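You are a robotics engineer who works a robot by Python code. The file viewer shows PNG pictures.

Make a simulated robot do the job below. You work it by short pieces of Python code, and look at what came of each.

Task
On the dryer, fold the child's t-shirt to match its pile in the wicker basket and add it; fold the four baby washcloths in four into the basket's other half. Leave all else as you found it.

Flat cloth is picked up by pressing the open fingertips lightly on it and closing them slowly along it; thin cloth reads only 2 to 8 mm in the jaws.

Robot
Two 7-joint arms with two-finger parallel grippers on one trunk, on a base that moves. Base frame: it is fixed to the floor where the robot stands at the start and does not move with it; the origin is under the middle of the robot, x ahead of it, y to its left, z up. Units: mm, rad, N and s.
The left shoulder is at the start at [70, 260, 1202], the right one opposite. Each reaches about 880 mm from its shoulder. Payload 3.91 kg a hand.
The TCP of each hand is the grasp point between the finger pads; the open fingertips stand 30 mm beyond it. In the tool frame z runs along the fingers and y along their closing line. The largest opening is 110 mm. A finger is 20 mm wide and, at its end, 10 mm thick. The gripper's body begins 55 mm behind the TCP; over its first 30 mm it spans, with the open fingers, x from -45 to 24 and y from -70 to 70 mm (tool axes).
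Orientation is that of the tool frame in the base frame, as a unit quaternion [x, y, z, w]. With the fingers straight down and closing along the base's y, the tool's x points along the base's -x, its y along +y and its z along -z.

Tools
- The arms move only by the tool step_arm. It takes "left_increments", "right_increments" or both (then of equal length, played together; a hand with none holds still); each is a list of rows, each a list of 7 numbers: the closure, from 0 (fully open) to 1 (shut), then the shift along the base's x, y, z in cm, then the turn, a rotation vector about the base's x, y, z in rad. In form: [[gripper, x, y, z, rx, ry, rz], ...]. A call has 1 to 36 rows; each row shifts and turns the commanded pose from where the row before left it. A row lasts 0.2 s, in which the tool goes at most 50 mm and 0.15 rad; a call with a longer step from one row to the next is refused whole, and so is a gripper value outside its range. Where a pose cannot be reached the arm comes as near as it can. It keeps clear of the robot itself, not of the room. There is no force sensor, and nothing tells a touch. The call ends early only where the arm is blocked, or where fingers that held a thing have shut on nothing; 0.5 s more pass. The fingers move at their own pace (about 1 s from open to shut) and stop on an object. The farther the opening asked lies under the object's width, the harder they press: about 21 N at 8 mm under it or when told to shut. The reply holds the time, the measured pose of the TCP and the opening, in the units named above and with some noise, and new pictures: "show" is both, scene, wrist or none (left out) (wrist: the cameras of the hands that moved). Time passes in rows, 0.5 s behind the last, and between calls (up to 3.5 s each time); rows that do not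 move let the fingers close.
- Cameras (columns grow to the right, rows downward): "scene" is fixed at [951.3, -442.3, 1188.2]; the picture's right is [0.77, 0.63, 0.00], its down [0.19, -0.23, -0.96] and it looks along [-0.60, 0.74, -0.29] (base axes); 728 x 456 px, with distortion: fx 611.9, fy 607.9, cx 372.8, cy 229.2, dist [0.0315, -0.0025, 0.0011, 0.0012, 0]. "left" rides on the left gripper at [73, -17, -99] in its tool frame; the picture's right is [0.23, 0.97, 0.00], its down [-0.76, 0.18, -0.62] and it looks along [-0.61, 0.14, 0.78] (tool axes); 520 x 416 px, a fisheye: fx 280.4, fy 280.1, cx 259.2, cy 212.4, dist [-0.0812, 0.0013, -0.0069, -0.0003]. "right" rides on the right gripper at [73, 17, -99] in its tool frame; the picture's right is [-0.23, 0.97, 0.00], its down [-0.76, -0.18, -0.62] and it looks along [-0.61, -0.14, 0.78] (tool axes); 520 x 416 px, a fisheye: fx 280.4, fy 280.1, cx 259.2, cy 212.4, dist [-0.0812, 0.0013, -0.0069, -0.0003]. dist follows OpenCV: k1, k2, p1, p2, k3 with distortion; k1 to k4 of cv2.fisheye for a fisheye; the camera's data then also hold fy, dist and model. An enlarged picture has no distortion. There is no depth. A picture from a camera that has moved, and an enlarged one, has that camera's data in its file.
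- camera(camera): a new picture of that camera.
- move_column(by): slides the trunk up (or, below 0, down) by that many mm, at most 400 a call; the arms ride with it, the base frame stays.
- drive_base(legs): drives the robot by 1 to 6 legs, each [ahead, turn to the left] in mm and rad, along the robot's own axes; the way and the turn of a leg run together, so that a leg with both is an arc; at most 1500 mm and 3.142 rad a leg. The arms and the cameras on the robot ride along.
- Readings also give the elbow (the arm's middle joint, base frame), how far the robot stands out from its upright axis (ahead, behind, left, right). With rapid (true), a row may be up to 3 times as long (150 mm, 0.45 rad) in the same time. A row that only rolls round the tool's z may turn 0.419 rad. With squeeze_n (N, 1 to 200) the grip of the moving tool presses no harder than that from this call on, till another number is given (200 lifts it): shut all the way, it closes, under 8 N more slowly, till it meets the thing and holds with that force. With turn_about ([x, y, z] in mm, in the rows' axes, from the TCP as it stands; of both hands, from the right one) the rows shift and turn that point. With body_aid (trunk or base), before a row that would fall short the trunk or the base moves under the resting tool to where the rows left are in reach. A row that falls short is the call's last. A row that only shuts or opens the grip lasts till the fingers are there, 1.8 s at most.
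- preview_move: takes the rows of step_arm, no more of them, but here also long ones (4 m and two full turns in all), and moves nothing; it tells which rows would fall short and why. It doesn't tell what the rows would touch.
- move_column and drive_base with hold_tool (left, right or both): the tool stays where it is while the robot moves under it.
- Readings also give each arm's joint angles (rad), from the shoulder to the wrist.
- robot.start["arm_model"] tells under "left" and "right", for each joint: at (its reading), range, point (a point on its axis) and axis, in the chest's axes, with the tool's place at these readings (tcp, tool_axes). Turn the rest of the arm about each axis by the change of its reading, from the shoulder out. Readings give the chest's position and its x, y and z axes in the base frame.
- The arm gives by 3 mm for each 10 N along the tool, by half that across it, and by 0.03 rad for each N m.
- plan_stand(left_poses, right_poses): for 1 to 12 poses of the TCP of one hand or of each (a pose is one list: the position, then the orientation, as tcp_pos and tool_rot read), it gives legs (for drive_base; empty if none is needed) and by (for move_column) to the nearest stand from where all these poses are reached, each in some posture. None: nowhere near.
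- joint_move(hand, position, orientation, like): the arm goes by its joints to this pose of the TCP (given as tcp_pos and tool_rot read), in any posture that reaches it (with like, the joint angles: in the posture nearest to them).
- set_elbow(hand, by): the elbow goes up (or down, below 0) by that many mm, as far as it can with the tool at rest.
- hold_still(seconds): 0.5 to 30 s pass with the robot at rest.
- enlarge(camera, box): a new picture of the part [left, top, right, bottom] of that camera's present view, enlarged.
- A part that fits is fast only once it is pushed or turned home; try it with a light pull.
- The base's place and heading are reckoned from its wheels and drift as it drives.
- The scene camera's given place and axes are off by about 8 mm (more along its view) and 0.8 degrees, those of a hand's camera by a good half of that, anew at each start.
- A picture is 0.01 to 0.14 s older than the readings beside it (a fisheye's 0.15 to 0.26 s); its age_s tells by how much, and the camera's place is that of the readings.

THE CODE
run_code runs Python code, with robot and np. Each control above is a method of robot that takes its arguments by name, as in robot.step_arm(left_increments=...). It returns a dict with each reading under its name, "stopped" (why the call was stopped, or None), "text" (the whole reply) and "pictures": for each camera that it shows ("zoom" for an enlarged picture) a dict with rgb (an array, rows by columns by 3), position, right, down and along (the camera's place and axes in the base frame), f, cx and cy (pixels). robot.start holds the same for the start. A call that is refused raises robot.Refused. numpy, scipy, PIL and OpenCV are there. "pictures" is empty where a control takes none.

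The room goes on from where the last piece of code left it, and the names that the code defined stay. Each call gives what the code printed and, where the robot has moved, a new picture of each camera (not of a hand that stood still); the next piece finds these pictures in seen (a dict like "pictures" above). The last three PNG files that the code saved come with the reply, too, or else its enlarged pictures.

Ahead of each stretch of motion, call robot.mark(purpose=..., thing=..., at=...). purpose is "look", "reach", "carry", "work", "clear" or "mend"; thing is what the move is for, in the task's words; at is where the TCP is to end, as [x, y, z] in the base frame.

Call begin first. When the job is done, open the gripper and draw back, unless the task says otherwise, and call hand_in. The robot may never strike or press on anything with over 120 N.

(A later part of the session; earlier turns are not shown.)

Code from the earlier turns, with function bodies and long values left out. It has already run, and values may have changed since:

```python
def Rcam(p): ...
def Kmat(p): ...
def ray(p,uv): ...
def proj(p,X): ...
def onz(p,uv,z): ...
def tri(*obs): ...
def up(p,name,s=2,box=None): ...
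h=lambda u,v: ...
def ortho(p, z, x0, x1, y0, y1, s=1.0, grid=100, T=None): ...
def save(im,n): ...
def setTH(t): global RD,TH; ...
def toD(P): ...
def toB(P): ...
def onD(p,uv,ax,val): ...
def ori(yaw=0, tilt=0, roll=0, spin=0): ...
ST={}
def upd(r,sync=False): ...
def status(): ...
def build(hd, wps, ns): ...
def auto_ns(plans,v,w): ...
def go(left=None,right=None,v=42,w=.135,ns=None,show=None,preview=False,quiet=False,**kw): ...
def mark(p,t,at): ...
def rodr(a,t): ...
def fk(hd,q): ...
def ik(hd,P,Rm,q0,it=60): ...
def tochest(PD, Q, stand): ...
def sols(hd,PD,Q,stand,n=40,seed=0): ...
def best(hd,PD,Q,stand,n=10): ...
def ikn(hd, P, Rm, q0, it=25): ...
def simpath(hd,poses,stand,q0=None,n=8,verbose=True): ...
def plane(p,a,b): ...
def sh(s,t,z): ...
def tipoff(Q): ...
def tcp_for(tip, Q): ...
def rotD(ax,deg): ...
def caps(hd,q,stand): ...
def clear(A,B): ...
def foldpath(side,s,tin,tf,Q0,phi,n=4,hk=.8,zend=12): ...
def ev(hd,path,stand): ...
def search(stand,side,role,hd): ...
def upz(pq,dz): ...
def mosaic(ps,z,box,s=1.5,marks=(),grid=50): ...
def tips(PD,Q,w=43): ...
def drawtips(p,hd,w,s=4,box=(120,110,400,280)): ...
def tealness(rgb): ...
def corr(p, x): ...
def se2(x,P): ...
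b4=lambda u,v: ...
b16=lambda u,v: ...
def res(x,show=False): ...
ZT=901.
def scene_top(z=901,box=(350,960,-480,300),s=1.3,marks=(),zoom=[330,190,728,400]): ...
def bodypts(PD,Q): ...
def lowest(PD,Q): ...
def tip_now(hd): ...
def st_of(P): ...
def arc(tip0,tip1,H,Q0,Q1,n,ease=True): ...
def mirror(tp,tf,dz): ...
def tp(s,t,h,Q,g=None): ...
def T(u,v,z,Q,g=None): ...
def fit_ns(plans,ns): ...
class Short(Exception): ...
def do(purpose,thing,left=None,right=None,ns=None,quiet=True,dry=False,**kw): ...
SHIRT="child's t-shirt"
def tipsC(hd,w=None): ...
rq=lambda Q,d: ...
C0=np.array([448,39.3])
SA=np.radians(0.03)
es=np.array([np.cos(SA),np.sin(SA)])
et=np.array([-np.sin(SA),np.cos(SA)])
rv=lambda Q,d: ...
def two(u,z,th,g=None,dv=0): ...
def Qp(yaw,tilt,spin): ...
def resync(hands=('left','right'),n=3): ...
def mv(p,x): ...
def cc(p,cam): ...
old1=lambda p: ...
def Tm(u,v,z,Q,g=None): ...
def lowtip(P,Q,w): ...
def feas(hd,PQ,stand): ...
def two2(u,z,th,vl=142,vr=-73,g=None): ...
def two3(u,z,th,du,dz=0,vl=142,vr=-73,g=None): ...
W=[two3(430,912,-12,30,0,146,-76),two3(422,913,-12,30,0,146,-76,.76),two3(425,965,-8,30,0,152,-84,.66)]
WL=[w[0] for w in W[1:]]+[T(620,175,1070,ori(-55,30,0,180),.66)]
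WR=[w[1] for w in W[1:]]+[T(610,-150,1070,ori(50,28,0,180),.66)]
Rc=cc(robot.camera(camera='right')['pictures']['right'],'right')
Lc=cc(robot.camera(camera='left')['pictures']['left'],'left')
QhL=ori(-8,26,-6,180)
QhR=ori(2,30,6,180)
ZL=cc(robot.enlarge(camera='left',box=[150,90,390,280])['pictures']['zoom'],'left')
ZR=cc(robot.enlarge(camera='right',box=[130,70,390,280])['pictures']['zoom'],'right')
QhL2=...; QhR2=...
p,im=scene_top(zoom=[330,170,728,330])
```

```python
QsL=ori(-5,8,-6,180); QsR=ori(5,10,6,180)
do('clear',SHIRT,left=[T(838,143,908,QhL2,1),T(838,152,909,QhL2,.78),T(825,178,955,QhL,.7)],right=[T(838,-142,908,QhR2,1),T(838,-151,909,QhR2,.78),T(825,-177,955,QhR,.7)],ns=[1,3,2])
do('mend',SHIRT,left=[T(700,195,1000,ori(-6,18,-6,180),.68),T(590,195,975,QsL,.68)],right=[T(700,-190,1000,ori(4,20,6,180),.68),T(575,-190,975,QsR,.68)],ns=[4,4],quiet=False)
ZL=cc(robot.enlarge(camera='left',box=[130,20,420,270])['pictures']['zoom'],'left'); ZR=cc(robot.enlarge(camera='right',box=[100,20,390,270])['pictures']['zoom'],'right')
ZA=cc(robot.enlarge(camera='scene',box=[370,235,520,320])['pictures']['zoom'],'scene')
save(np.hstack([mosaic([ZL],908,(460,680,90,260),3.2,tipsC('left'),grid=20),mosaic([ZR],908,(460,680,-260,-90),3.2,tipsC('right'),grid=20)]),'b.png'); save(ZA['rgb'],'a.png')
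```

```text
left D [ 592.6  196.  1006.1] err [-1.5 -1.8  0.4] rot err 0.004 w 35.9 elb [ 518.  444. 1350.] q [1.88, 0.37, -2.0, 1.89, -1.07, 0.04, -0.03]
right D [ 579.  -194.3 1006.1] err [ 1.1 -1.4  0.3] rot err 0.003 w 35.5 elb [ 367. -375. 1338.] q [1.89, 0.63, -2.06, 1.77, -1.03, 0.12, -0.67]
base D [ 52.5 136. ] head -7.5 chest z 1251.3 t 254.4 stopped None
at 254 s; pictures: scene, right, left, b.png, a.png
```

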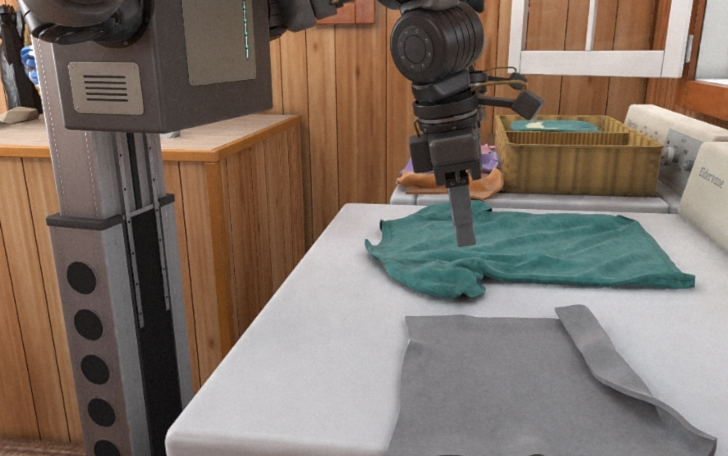

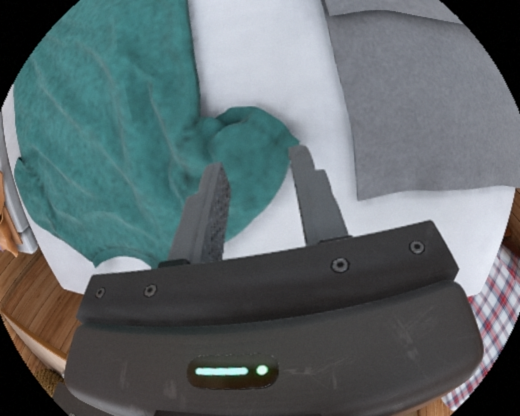

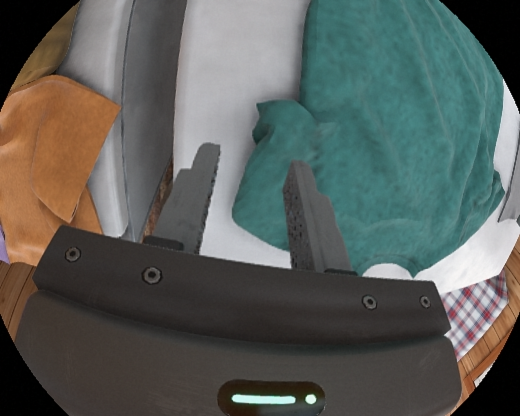

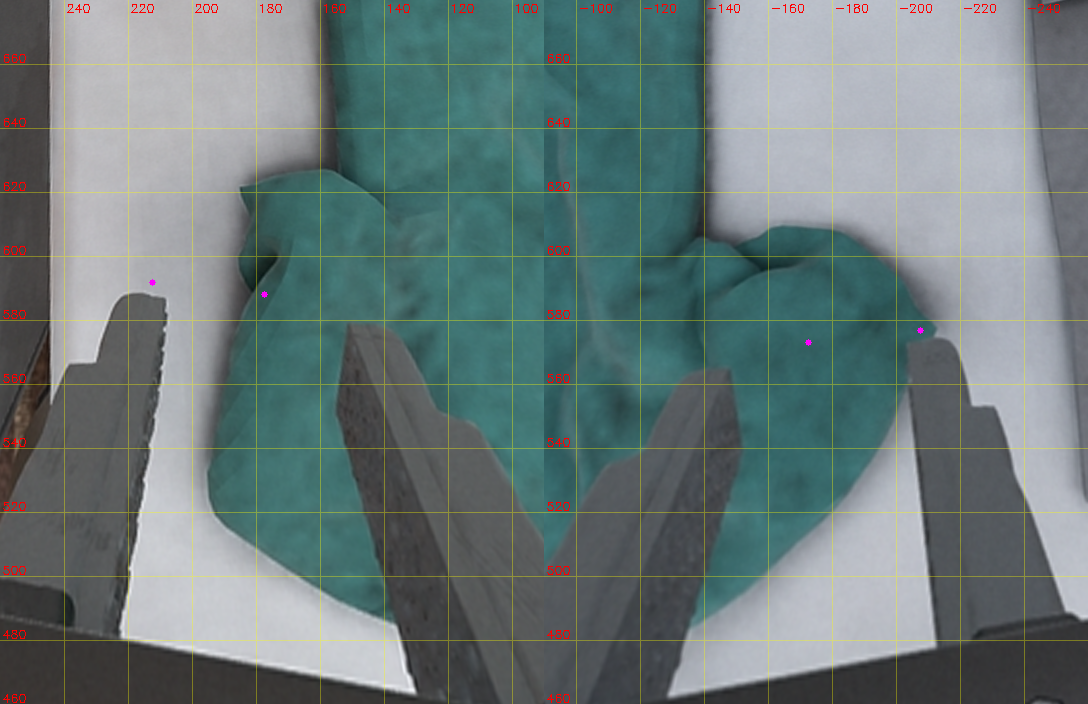

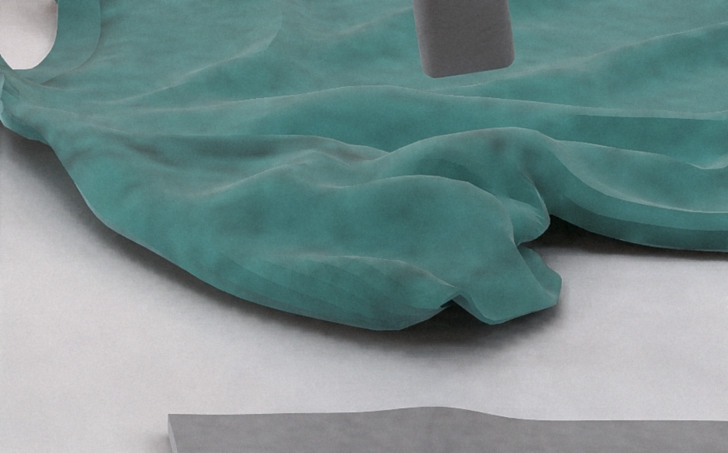

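```python
import inspect
status()
```

```text
left D [ 592.6  196.  1006.1] err [-1.5 -1.8  0.4] rot err 0.004 w 35.9 elb [ 518.  444. 1350.] q [1.88, 0.37, -2.0, 1.89, -1.07, 0.04, -0.03]
right D [ 579.  -194.3 1006.1] err [ 1.1 -1.4  0.3] rot err 0.003 w 35.5 elb [ 367. -375. 1338.] q [1.89, 0.63, -2.06, 1.77, -1.03, 0.12, -0.67]
base D [ 52.5 136. ] head -7.5 chest z 1251.3 t 254.4 stopped None
at 254 s; pictures: none, as the robot has not moved
```

```python
pl=cc(robot.camera(camera='left')['pictures']['left'],'left')
pr=cc(robot.camera(camera='right')['pictures']['right'],'right')
ps,im=scene_top(903)
save(im,'a.png')
save(mosaic([pl,pr],905,(380,920,-330,330),1.3),'b.png')
save(np.hstack([pl['rgb'],pr['rgb']]),'c.png')
```

```text
at 254 s; pictures: a.png, b.png, c.png
```

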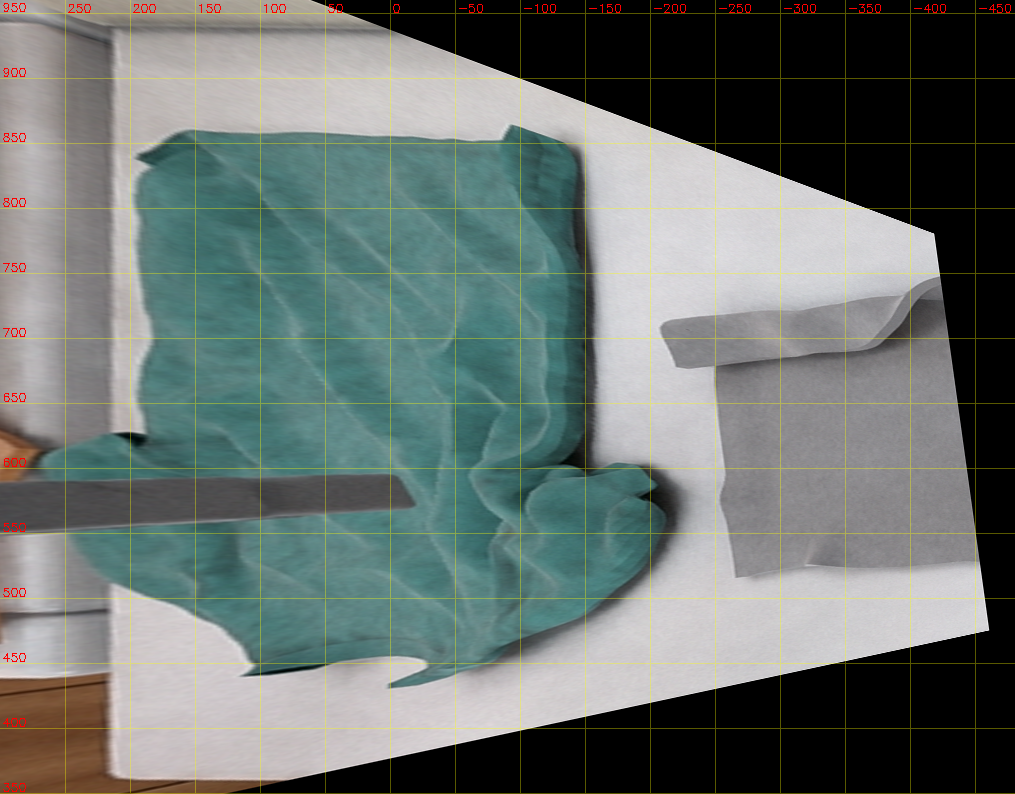

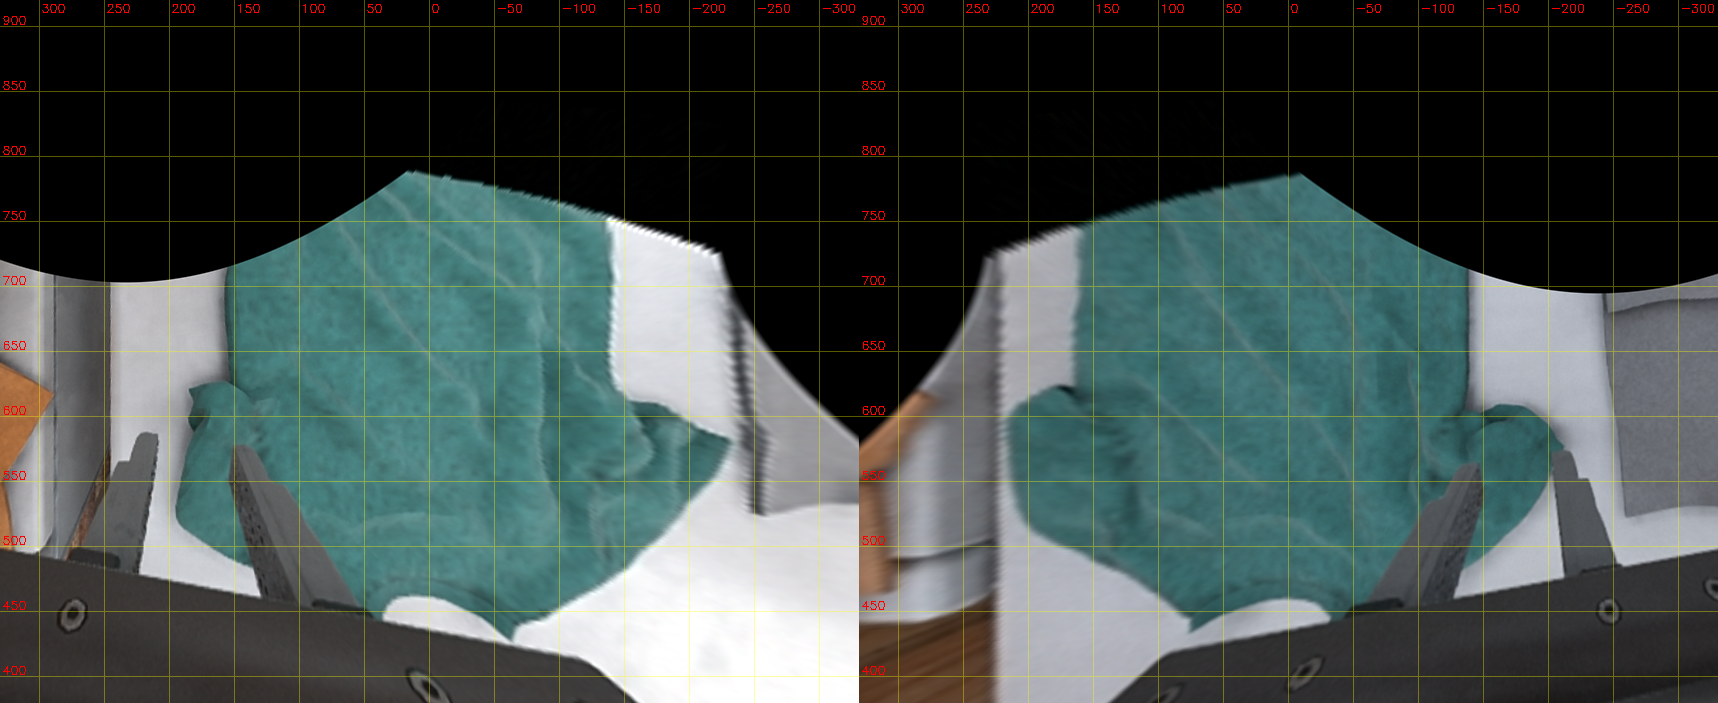

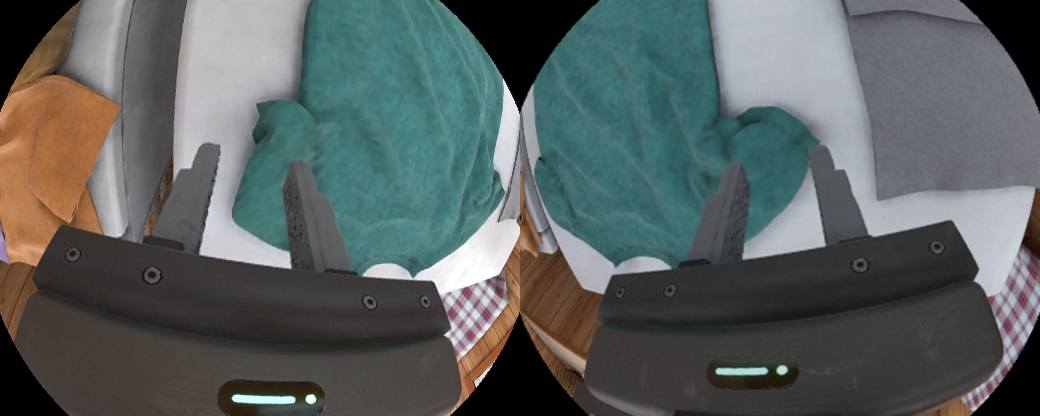

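```python
z1=robot.enlarge(camera='scene',box=[400,225,640,375])['pictures']['zoom']
save(z1['rgb'],'a.png')
zl=robot.enlarge(camera='left',box=[190,60,390,280])['pictures']['zoom']
zr=robot.enlarge(camera='right',box=[130,60,330,280])['pictures']['zoom']
save(zl['rgb'],'b.png'); save(zr['rgb'],'c.png')
print(z1['rgb'].shape, zl['rgb'].shape)
```

```text
(453, 728, 3) (520, 520, 3)
at 254 s; pictures: a.png, b.png, c.png
```

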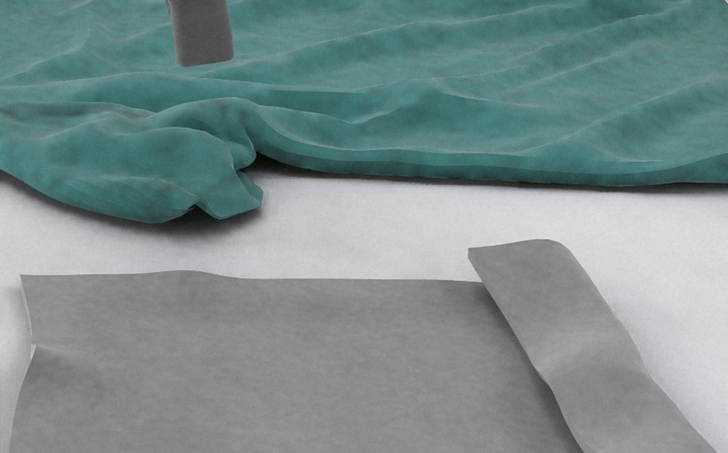

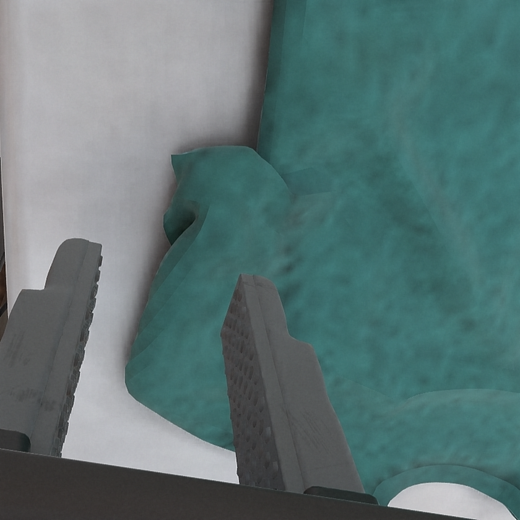

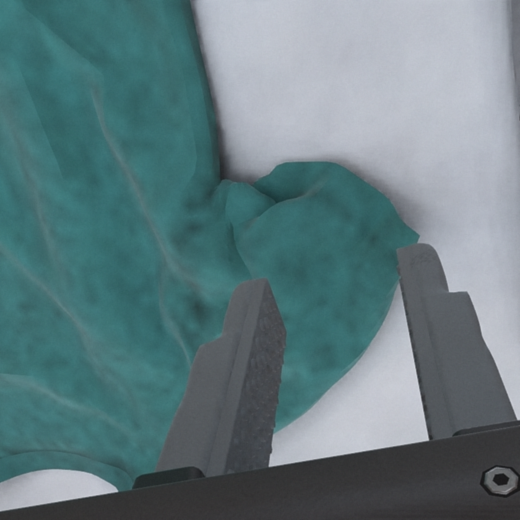

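```python
z1=robot.enlarge(camera='scene',box=[560,195,728,300])['pictures']['zoom']
save(z1['rgb'],'a.png')
z2=robot.enlarge(camera='scene',box=[330,160,728,410])['pictures']['zoom']
save(z2['rgb'],'b.png')
save(robot.camera(camera='scene')['pictures']['scene']['rgb'],'c.png')
Z1=cc(z1,'scene'); Z2=cc(z2,'scene')
print(toD(Z1['position']))
```

```text
[ 569.6 -869.2 1182.6]
at 254 s; pictures: a.png, b.png, c.png
```

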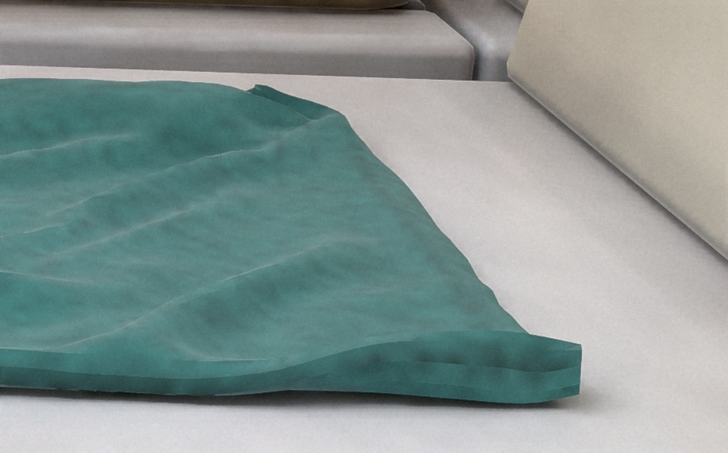

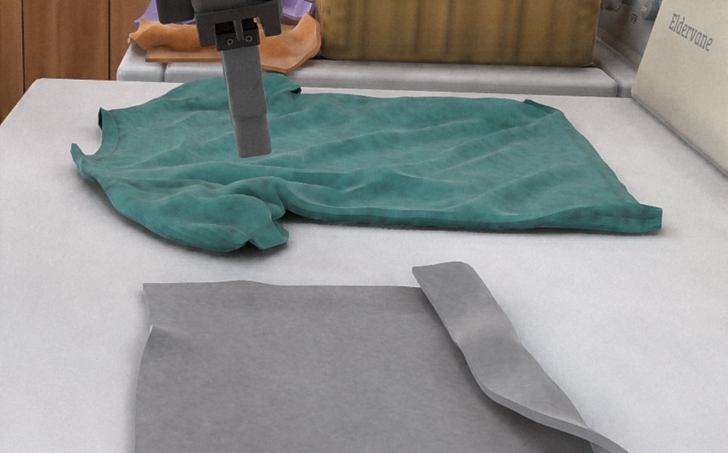

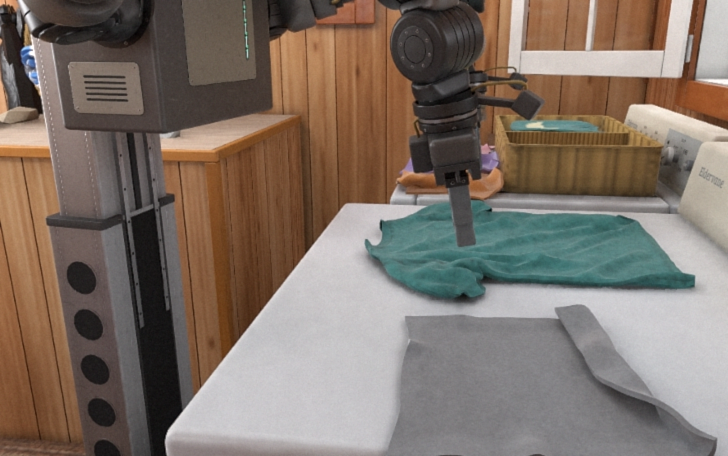

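```python
print({k:v for k,v in ST.items() if 'left' not in k and 'right' not in k})
print(C0,SA,es,et,ZT)
print('hem R corner bottom/top', onD(Z1,[[578,396],[581,345],[528,333],[545,403]],2,900).round(), onD(Z1,[[578,396],[581,345],[528,333]],1,-143).round())
print('hem L', onD(Z1,[[345,115],[257,87],[248,92]],2,904).round(), onD(Z1,[[345,115],[257,87],[248,92]],1,160).round())
ZL=cc(zl,'left'); ZR=cc(zr,'right')
print('L', onD(ZL,[[127,385],[165,260],[200,215],[172,155],[233,447],[140,310]],2,908).round())
print('R', onD(ZR,[[419,237],[395,290],[340,380],[275,432],[335,163],[285,163]],2,908).round())
print('R corner',tri((ZR,[419,237]),(Z2,[263,248])), toD(tri((ZR,[419,237]),(Z2,[263,248]))[0]))
print('R corner',toD(tri((ZR,[419,237]),(Z2,[288,238]))[0]),tri((ZR,[419,237]),(Z2,[288,238]))[1])
print(toD(tri((ZL,[172,155]),(Z2,[302,88]))[0]),tri((ZL,[172,155]),(Z2,[302,88]))[1])
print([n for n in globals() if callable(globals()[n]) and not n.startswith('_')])
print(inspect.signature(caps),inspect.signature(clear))
```

```text
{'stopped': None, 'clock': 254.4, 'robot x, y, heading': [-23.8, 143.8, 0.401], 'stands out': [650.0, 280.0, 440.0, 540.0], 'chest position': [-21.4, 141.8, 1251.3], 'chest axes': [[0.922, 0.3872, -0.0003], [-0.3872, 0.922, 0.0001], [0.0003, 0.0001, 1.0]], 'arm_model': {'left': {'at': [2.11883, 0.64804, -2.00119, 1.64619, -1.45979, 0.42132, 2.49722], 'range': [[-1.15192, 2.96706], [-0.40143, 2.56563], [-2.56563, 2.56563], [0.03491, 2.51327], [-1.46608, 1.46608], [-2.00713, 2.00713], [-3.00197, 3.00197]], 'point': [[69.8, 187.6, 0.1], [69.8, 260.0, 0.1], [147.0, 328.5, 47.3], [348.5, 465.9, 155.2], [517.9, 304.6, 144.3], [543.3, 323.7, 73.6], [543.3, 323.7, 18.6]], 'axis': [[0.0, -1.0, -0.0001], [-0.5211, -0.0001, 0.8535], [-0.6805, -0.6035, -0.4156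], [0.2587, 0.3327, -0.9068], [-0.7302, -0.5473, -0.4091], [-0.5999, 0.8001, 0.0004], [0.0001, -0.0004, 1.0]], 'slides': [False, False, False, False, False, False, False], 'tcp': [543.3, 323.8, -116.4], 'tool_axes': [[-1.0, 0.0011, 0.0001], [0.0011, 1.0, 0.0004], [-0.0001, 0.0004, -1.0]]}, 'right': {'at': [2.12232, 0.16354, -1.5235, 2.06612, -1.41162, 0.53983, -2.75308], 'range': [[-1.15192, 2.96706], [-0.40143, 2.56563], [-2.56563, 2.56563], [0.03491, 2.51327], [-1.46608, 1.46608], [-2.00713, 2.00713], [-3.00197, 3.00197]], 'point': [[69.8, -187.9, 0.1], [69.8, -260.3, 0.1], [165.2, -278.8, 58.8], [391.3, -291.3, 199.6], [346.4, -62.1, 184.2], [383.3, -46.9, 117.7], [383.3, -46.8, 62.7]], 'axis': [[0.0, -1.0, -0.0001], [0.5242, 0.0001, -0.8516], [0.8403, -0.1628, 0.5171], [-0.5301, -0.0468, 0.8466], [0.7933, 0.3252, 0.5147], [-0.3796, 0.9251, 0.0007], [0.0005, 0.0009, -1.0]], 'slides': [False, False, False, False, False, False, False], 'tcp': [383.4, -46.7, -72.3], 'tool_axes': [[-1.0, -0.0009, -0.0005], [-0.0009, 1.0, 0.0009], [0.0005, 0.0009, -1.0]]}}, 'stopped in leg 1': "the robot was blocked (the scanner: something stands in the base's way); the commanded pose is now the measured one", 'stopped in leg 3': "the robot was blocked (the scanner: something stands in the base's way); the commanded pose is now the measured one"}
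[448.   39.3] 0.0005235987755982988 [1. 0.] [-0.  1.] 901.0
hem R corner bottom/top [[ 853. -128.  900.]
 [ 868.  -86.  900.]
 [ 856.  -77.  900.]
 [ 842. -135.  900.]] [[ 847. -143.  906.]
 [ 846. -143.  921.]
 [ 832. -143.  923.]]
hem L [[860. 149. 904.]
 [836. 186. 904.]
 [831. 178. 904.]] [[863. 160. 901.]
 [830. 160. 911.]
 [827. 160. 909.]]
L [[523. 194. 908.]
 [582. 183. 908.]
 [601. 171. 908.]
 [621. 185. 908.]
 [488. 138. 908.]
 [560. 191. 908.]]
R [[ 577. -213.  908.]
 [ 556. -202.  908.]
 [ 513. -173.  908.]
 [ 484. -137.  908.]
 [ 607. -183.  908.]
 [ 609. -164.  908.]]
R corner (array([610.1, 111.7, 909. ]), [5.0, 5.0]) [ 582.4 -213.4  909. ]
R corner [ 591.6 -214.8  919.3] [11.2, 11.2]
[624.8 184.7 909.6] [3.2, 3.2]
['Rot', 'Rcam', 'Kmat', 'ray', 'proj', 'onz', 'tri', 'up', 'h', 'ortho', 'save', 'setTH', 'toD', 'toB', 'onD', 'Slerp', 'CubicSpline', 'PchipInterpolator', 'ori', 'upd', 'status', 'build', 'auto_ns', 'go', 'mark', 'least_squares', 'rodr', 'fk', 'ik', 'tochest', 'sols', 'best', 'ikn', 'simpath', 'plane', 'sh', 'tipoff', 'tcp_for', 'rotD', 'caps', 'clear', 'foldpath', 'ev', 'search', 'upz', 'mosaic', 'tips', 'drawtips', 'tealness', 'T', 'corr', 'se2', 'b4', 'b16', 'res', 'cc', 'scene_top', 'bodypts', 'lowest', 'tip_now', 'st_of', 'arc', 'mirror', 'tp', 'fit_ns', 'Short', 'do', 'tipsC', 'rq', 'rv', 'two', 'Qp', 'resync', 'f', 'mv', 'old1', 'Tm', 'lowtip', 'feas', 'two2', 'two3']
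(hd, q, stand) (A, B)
at 254 s; pictures: none, as the robot has not moved
```

```python
C0=np.array([423.,5.]); es=np.array([1.,0]); et=np.array([0,1.]); ZT=901.
def seq(hd,poses,stands,q0):
    q=np.array(q0,float); out=[]
    for p,st in zip(poses,stands):
        o=simpath(hd,[p[:2]],st,q,n=5,verbose=False)[0]; q=o[0]; out.append(o)
    return out
def evalfold(PL,PR,heads,base=(52.5,136),cz=1240,qL=None,qR=None):
    st=[(base[0],base[1],h_,cz) for h_ in heads]
    a=seq('left',PL,st,ST['left_joint angles'] if qL is None else qL); b=seq('right',PR,st,ST['right_joint angles'] if qR is None else qR)
    cl=[clear(caps('left',x[0],s_),caps('right',y[0],s_)) for x,y,s_ in zip(a,b,st)]
    return a,b,cl
def rep(a,b,cl):
    return 'L err %s mar %s | R err %s mar %s | clr %s'%(np.round([x[2]*300 for x in a]).astype(int),np.round([x[3] for x in a],2),np.round([x[2]*300 for x in b]).astype(int),np.round([x[3] for x in b],2),np.round(cl).astype(int))
QS=ori(0,6,-6,180); QH=ori(12,35,-6,180)
PL=[tp(122,178,50,QS),tp(122,178,0,QS),tp(122,95,66,rq(QS,18)),tp(122,14,19,rq(QS,38))]
PR=[tp(435,152,50,QH),tp(435,152,0,QH),tp(435,95,40,rq(QH,20)),tp(435,47,14,rq(QH,40))]
for h0,h1 in[(-7.5,-7.5),(0,0),(0,-7.5),(4,4),(8,8),(8,-8)]:
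    print(h0,h1,rep(*evalfold(PL,PR,[h0,h0,h1,h1])))
print('left fold, left->hem right->sleeve')
QS2=ori(0,6,10,180); QH2=ori(-12,35,-6,180)
PR2=[tp(122,178,50,QS2),tp(122,178,0,QS2),tp(122,95,66,rq(QS2,18)),tp(122,14,19,rq(QS2,30))]
PL2=[tp(435,152,50,QH2),tp(435,152,0,QH2),tp(435,95,40,rq(QH2,20)),tp(435,47,14,rq(QH2,40))]
for h0,h1 in[(-7.5,-7.5),(-2,-2),(-12,-12),(-2,-16)]:
    print(h0,h1,rep(*evalfold(PL2,PR2,[h0,h0,h1,h1])))
print('right fold')
QS3=ori(0,6,6,180); QH3=ori(-12,35,6,180)
PR3=[tp(150,-205,50,QS3),tp(150,-205,0,QS3),tp(115,-88,112,rq(QS3,-20)),tp(115,31,19,rq(QS3,-40))]
PL3=[tp(435,-148,50,QH3),tp(435,-148,0,QH3),tp(435,-95,40,rq(QH3,-20)),tp(435,-47,14,rq(QH3,-40))]
for h0,h1 in[(-7.5,-7.5),(-16,-16),(-20,-20),(-24,-24),(-28,-14),(-32,-16)]:
    print(h0,h1,rep(*evalfold(PL3,PR3,[h0,h0,h1,h1])))
```

```text
-7.5 -7.5 L err [ 0  0  0 74] mar [0.4 0.4 0.2 0. ] | R err [ 55 168   0   0] mar [0.  0.  0.1 0.2] | clr [ 56  81 -27   0]
0 0 L err [  0   0   0 111] mar [0.4 0.4 0.1 0. ] | R err [11 17  0  0] mar [0.  0.  0.1 0.5] | clr [20 21 30 91]
0 -7.5 L err [ 0  0  0 74] mar [0.4 0.4 0.2 0. ] | R err [11 17  0  0] mar [0.  0.  0.  0.2] | clr [ 20  21 -27   0]
4 4 L err [  0   0   0 131] mar [0.4 0.4 0.  0. ] | R err [0 1 0 0] mar [0.1 0.  0.2 0.7] | clr [ 27  16  47 118]
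8 8 L err [  0   0 104 152] mar [0.4 0.4 0.  0. ] | R err [0 0 0 0] mar [0.3 0.3 0.4 0.6] | clr [ 59  56  67 139]
8 -8 L err [ 0  0  0 71] mar [0.4 0.4 0.2 0. ] | R err [0 0 0 0] mar [0.3 0.3 0.1 0.1] | clr [ 59  56 -30  -7]
left fold, left->hem right->sleeve
-7.5 -7.5 L err [ 0  0  9 79] mar [0.4 0.4 0.  0. ] | R err [0 0 0 0] mar [0.2 0.2 0.3 0.6] | clr [72 73 20 79]
-2 -2 L err [  0   0  29 118] mar [0.4 0.3 0.  0. ] | R err [0 0 0 0] mar [0.3 0.3 0.4 0.6] | clr [63 60 34 84]
-12 -12 L err [ 0  0  0 58] mar [0.4 0.4 0.2 0. ] | R err [0 0 0 0] mar [0.1 0.1 0.2 0.6] | clr [74 75 59 57]
-2 -16 L err [ 0  0  0 61] mar [0.4 0.3 0.4 0. ] | R err [0 0 0 0] mar [0.3 0.3 0.4 0.6] | clr [63 60 69 54]
right fold
-7.5 -7.5 L err [250 249  73   0] mar [0.  0.  0.  0.1] | R err [ 0  0  0 15] mar [0.4 0.4 0.3 0. ] | clr [188 196  59 -54]
-16 -16 L err [120 125   3   0] mar [0. 0. 0. 0.] | R err [ 0  0  0 56] mar [0.4 0.4 0.3 0. ] | clr [121 124  -5  38]
-20 -20 L err [92 91  0  0] mar [0.  0.  0.1 0.4] | R err [ 0  0  0 74] mar [0.4 0.4 0.3 0. ] | clr [88 79 23 73]
-24 -24 L err [65 70  0  0] mar [0.  0.  0.  0.6] | R err [ 0  0  0 93] mar [0.4 0.4 0.2 0. ] | clr [50 55 66 91]
-28 -14 L err [40 45 13  0] mar [0.  0.  0.  0.2] | R err [ 0  0  0 46] mar [0.4 0.4 0.3 0. ] | clr [43 48  7 33]
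-32 -16 L err [20 26  3  0] mar [0. 0. 0. 0.] | R err [ 0  0  0 56] mar [0.3 0.3 0.3 0. ] | clr [40 44 -5 38]
at 254 s; pictures: none, as the robot has not moved
```

```python
import itertools,time
def fe(hd,PQ,st):
    r=feas(hd,PQ,st); return -1 if r is None else r[0]
t0=time.time()
for cz in(1170,1250):
  print('cz',cz)
  for hd_ in(-7.5,-14,-20,-26):
    st=(52.5,136,hd_,cz)
    # right fold
    a=max((fe('left',tp(425,-148,8,ori(y,t,r,180)),st),y,t,r) for y in(-20,-35) for t in(35,50) for r in(0,-15))
    b=[round(max(fe('right',tp(115,31,19,rq(ori(y,t,6,180),-ph)),st) for y in(0,20) for t in(6,20)),2) for ph in(10,20,30)]
    c=[round(max(fe('left',tp(435,47,14,rq(ori(y,t,-6,180),ph)),st) for y in(-12,-25) for t in(35,50)),2) for ph in(10,20,30)]
    d=round(max(fe('right',tp(122,178,0,ori(y,t,r,180)),st) for y in(0,15) for t in(6,20) for r in(0,8)),2)
    print(' head',hd_,'L->Rhem',np.round(a,2),'R sleeve end',b,'| Lhem end',c,'R->Lsleeve',d)
print(time.time()-t0)
```

```text
cz 1170
 head -7.5 L->Rhem [ -1 -20  50   0] R sleeve end [np.float64(0.47), np.float64(0.34), np.float64(0.18)] | Lhem end [np.float64(0.38), np.float64(0.27), np.float64(0.11)] R->Lsleeve 0.28
 head -14 L->Rhem [  0.1 -20.   50.  -15. ] R sleeve end [np.float64(0.38), np.float64(0.23), np.float64(0.07)] | Lhem end [np.float64(0.39), np.float64(0.37), np.float64(0.35)] R->Lsleeve 0.16
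 head -20 L->Rhem [  0.4 -35.   50.  -15. ] R sleeve end [np.float64(0.28), np.float64(0.13), np.float64(0.0)] | Lhem end [np.float64(0.39), np.float64(0.37), np.float64(0.35)] R->Lsleeve 0.04
 head -26 L->Rhem [  0.4 -20.   50.  -15. ] R sleeve end [np.float64(0.17), np.float64(0.02), -1] | Lhem end [np.float64(0.39), np.float64(0.37), np.float64(0.36)] R->Lsleeve -1
cz 1250
 head -7.5 L->Rhem [ -1 -20  50   0] R sleeve end [np.float64(0.43), np.float64(0.31), np.float64(0.15)] | Lhem end [np.float64(0.35), np.float64(0.23), np.float64(0.01)] R->Lsleeve 0.26
 head -14 L->Rhem [ -1 -20  50   0] R sleeve end [np.float64(0.36), np.float64(0.21), np.float64(0.05)] | Lhem end [np.float64(0.38), np.float64(0.36), np.float64(0.32)] R->Lsleeve 0.14
 head -20 L->Rhem [  0.3 -35.   50.  -15. ] R sleeve end [np.float64(0.25), np.float64(0.11), np.float64(0.0)] | Lhem end [np.float64(0.38), np.float64(0.36), np.float64(0.35)] R->Lsleeve 0.03
 head -26 L->Rhem [  0.4 -20.   50.  -15. ] R sleeve end [np.float64(0.14), np.float64(0.0), -1] | Lhem end [np.float64(0.38), np.float64(0.37), np.float64(0.35)] R->Lsleeve -1
4.916080474853516
at 254 s; pictures: none, as the robot has not moved
```

```python
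for QS2,QH2,ph in[(ori(0,8,0,180),ori(-18,42,-5,180),22),(ori(8,12,2,180),ori(-22,45,-5,180),25),(ori(8,12,2,180),ori(-15,45,-5,180),22)]:
    PR2=[T(540,20,985,ori(8,12,6,180)),tp(122,178,55,QS2),tp(122,178,0,QS2),tp(122,150,45,rq(QS2,10)),tp(122,95,66,rq(QS2,22)),tp(122,14,19,rq(QS2,40))]
    PL2=[T(760,190,985,ori(-10,28,-5,180)),tp(435,152,55,QH2),tp(435,152,0,QH2),tp(435,135,28,rq(QH2,ph*.25)),tp(435,95,40,rq(QH2,ph*.55)),tp(435,47,14,rq(QH2,ph))]
    print(rep(*evalfold(PL2,PR2,[-7.5]*6,cz=1251)), [round(lowest(*p[:2])) for p in PL2],[round(lowest(*p[:2])) for p in PR2])
```

```text
L err [ 0  0  0  0  0 13] mar [0.4 0.4 0.4 0.4 0.3 0. ] | R err [0 0 0 0 0 0] mar [0.4 0.1 0.1 0.1 0.4 0.6] | clr [131  54  54  59  69  94] [1037, 990, 935, 968, 976, 943] [1053, 1035, 980, 1012, 1014, 936]
L err [0 0 0 0 0 8] mar [0.4 0.4 0.4 0.4 0.4 0. ] | R err [0 0 0 0 0 0] mar [0.4 0.1 0.1 0.2 0.4 0.6] | clr [131  61  61  67  77  97] [1037, 985, 930, 964, 972, 939] [1053, 1029, 974, 1004, 1005, 925]
L err [0 0 0 0 0 7] mar [0.4 0.4 0.4 0.4 0.4 0. ] | R err [0 0 0 0 0 0] mar [0.4 0.1 0.1 0.2 0.4 0.6] | clr [131  48  48  53  63  88] [1037, 985, 930, 963, 970, 936] [1053, 1029, 974, 1004, 1005, 925]
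at 254 s; pictures: none, as the robot has not moved
```

```python
QS2=ori(6,11,2,180); QH2=ori(-18,43,-5,180)
L=[T(770,190,985,ori(-12,30,-5,180),.72),T(852,157,950,QH2,.72)]
R=[T(545,20,985,ori(6,11,4,180),.70),T(543,180,950,QS2,.70)]
do('reach',"t-shirt's left hem corner and left sleeve",left=L,right=R,dry=True)
r=do('reach',"t-shirt's left hem corner and left sleeve",left=L,right=R,quiet=False)
pl=cc(robot.camera(camera='left')['pictures']['left'],'left')
pr=cc(robot.camera(camera='right')['pictures']['right'],'right')
save(mosaic([pl],905,(740,940,40,260),3,marks=tipsC('left'),grid=20),'a.png')
save(mosaic([pr],908,(440,660,60,280),3,marks=tipsC('right'),grid=20),'b.png')
```

```text
10 every row is in reach
left D [838.  162.8 977.3] err [-1.  -1.2 -0. ] rot err 0.004 w 29.6 elb [ 536.  405. 1269.] q [1.66, 0.27, -2.13, 1.18, -0.51, -0.2, -0.81]
right D [545.9 177.7 981.8] err [ 0.7 -1.5  0.8] rot err 0.002 w 32.8 elb [ 453.  -55. 1320.] q [1.79, -0.27, -1.92, 1.49, -1.14, 0.06, -0.05]
base D [ 52.5 136. ] head -7.5 chest z 1251.8 t 257.6 stopped None
at 258 s; pictures: scene, right, left, a.png, b.png
```

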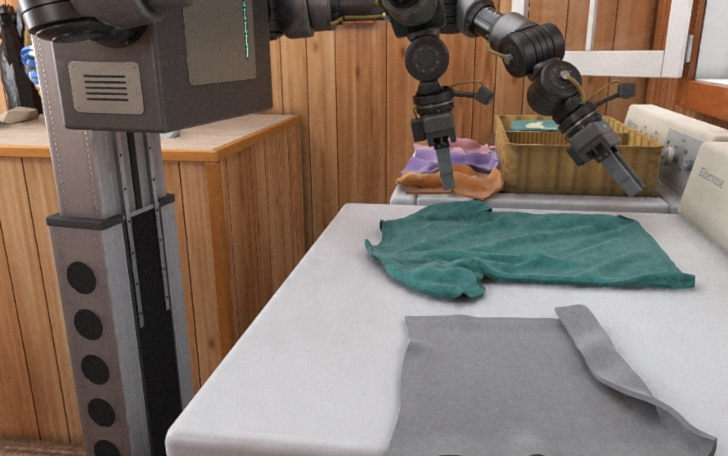

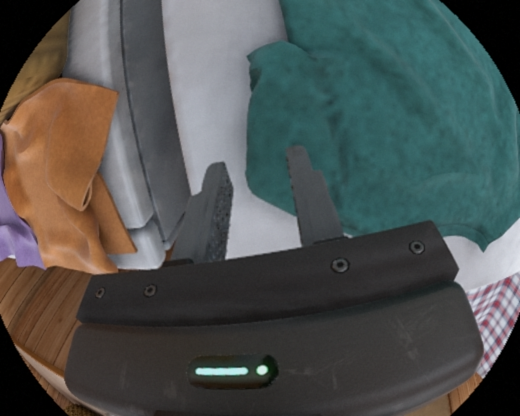

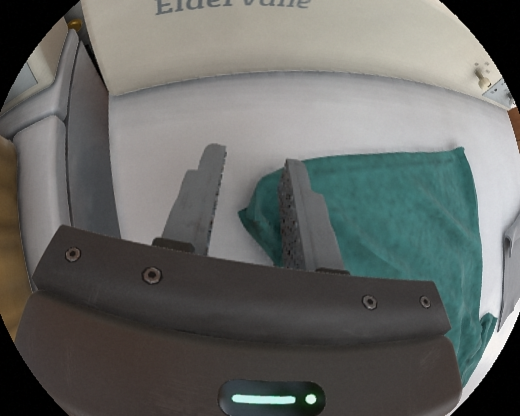

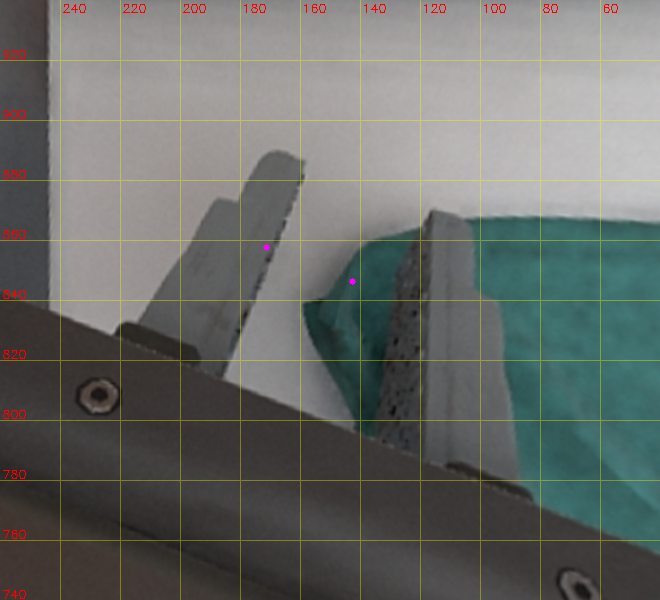

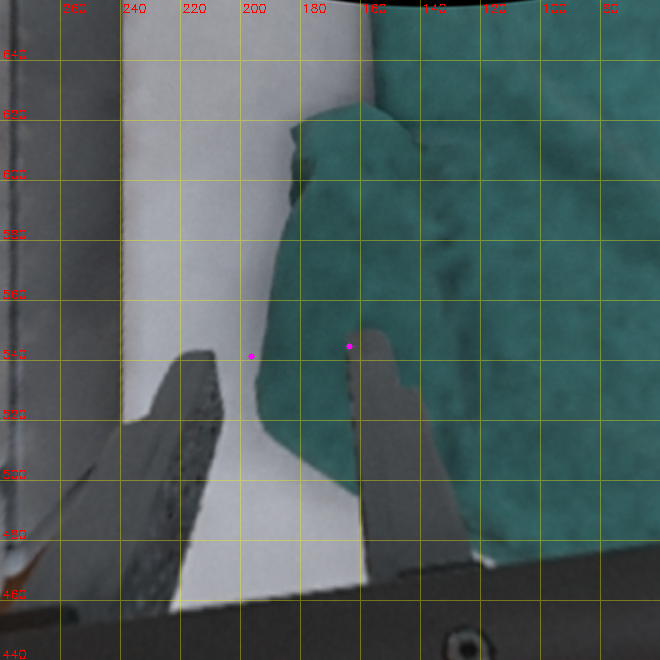

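```python
zl=robot.enlarge(camera='left',box=[215,140,335,280])['pictures']['zoom']; ZL=cc(zl,'left')
save(zl['rgb'],'a.png')
z1=robot.enlarge(camera='scene',box=[570,195,680,255])['pictures']['zoom']; Z1=cc(z1,'scene'); save(z1['rgb'],'b.png')
save(mosaic([pl],905,(560,940,-220,260),1.8,marks=tipsC('left'),grid=50),'c.png')
```

```text
at 258 s; pictures: a.png, b.png, c.png
```

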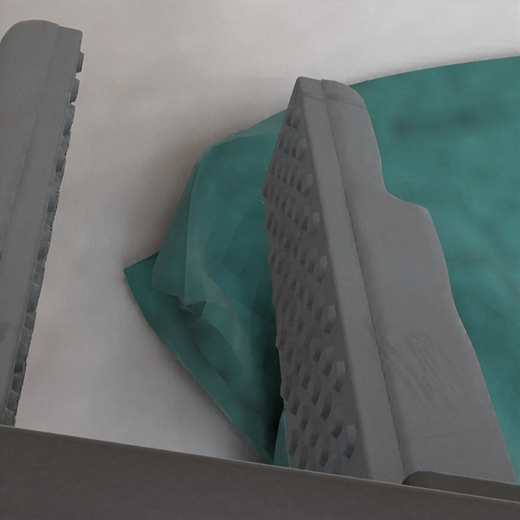

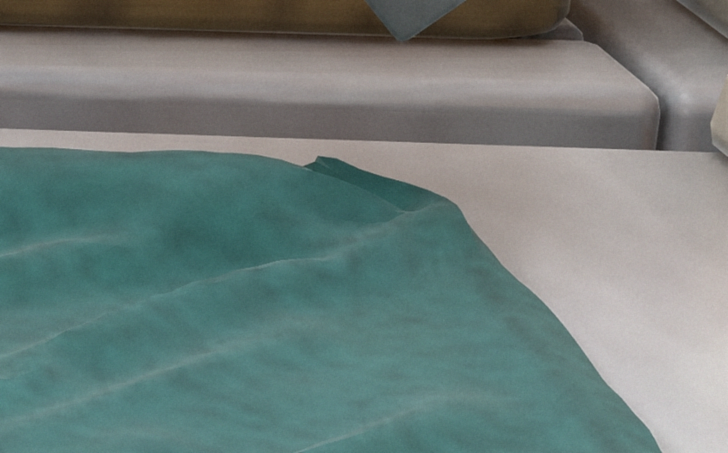

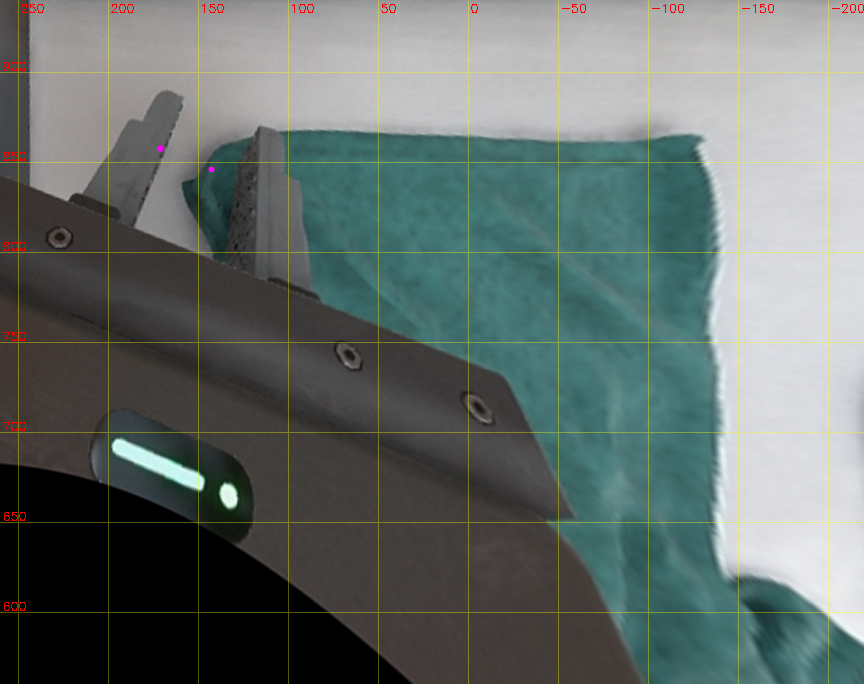

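```python
QH2=ori(-19,43,-5,180); QS2=ori(4,11,1,180)
L=[T(845,148,915,QH2,.72),T(846,148,901.5,QH2,.72)]
R=[T(537,183,918,QS2,.70),T(537,183,902.5,QS2,.70)]
do('reach',"t-shirt's left hem corner and left sleeve",left=L,right=R,ns=[2,2])
L=[T(843,141,901.5,QH2,1.),T(843,141,901.5,QH2,1.)]
R=[T(537,175,902.5,QS2,1.),T(537,175,902.5,QS2,1.)]
r=do('reach',"t-shirt's left hem corner and left sleeve",left=L,right=R,ns=[6,2],quiet=False)
```

```text
left D [828.7 148.2 930.5] err [-1.4  0.   1.7] rot err 0.004 w 2.3 elb [ 537.  389. 1239.] q [1.59, 0.22, -2.17, 1.14, -0.44, -0.23, -0.81]
right D [539.5 173.8 935.1] err [ 0.3 -0.8  1.6] rot err 0.005 w 5.1 elb [ 455.  -47. 1287.] q [1.71, -0.29, -1.97, 1.47, -1.13, -0.02, -0.01]
base D [ 52.5 136. ] head -7.5 chest z 1249.4 t 265.8 stopped None
at 266 s; pictures: scene, right, left
```

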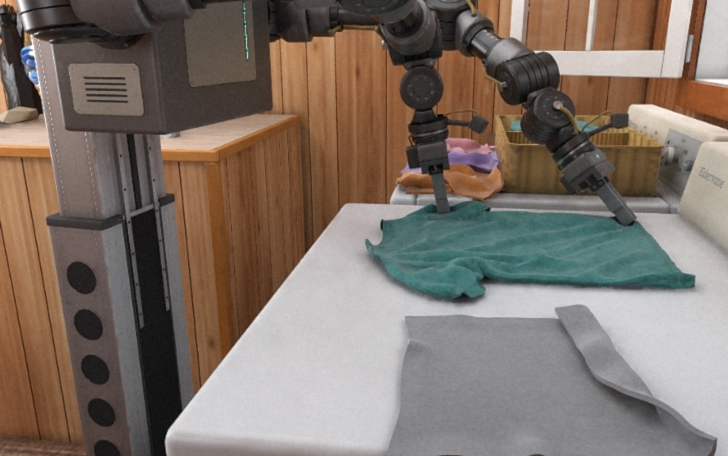

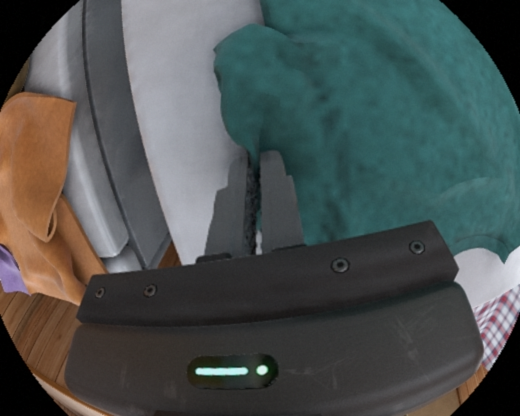

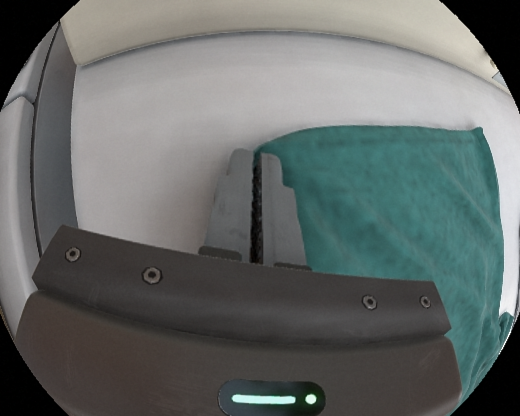

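```python
L=[T(848,135,924,rq(QH2,4)),T(853,104,941,rq(QH2,10))]
R=[T(535,160,943,rq(QS2,7)),T(532,104,965,rq(QS2,18))]
r=do('work',"t-shirt: fold left side in",left=L,right=R,ns=[3,3],quiet=False)
z1=robot.enlarge(camera='scene',box=[350,160,710,320])['pictures']['zoom']; Z1=cc(z1,'scene'); save(z1['rgb'],'a.png')
```

```text
left D [839.  105.2 969.9] err [-1.1 -1.1  0.8] rot err 0.006 w 2.3 elb [ 532.  318. 1258.] q [1.63, 0.04, -2.11, 0.94, -0.69, -0.16, -0.86]
right D [534.4  92.3 994.9] err [ 0.2 -1.8  0.6] rot err 0.002 w 5.1 elb [ 454. -217. 1307.] q [1.74, 0.17, -1.85, 1.88, -0.94, -0.11, -0.05]
base D [ 52.5 136. ] head -7.5 chest z 1251.1 t 267.5 stopped None
at 268 s; pictures: scene, right, left, a.png
```

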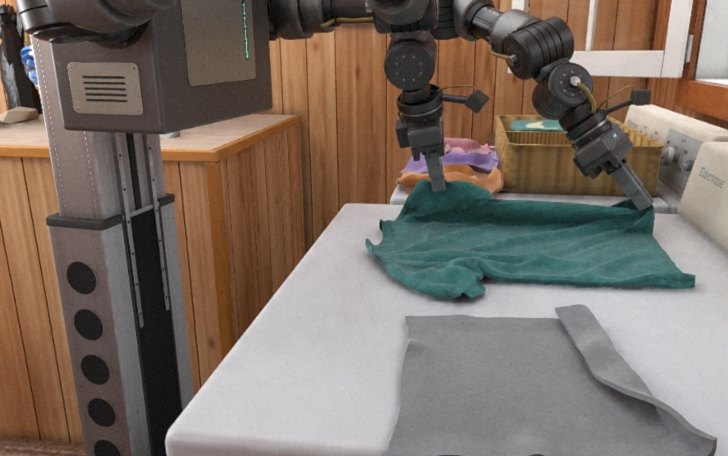

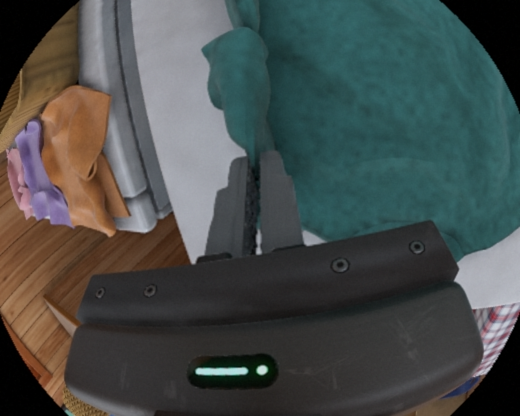

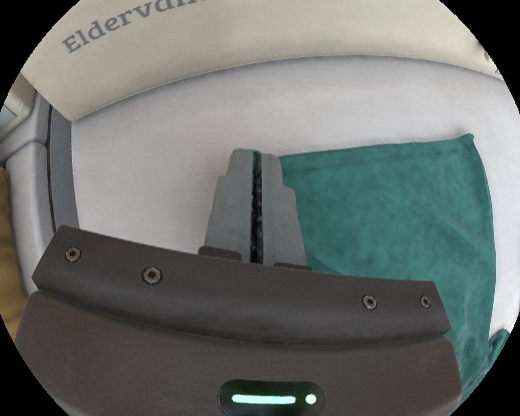

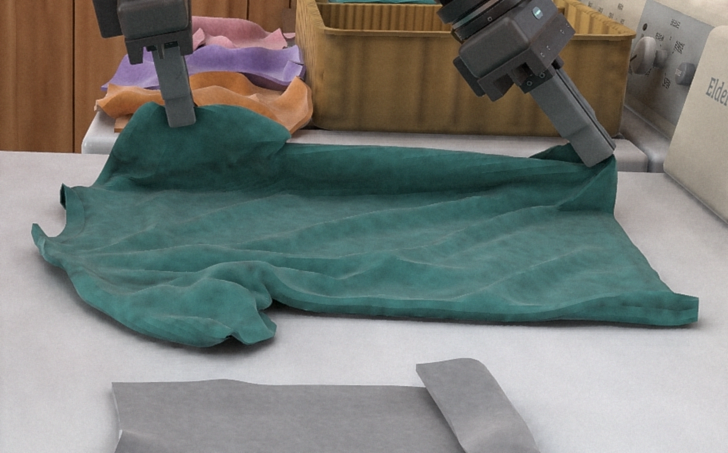

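```python
L=[T(856,77,935,rq(QH2,14)),T(857,60,917,rq(QH2,17))]
R=[T(529,52,950,rq(QS2,27)),T(527,24,921,rq(QS2,34))]
r=do('work',"t-shirt: fold left side in",left=L,right=R,ns=[2,3],quiet=False)
z1=robot.enlarge(camera='scene',box=[350,160,710,320])['pictures']['zoom']; Z1=cc(z1,'scene'); save(z1['rgb'],'a.png')
pl=cc(robot.camera(camera='left')['pictures']['left'],'left')
pr=cc(robot.camera(camera='right')['pictures']['right'],'right')
save(mosaic([pl,pr],910,(400,920,-240,200),1.6,marks=tipsC('left')+tipsC('right'),grid=50),'b.png')
```

```text
left D [842.5  58.7 944.9] err [-1.6 -0.2 -0.3] rot err 0.005 w 2.3 elb [ 498.  219. 1213.] q [1.51, -0.24, -2.21, 0.47, -0.77, -0.01, -0.96]
right D [530.4   5.1 947.3] err [ 1.2 -1.3  0.8] rot err 0.002 w 4.7 elb [ 395. -356. 1229.] q [1.52, 0.57, -1.87, 1.95, -0.63, -0.11, -0.44]
base D [ 52.5 136. ] head -7.5 chest z 1253.1 t 269.5 stopped None
at 270 s; pictures: scene, right, left, a.png, b.png
```

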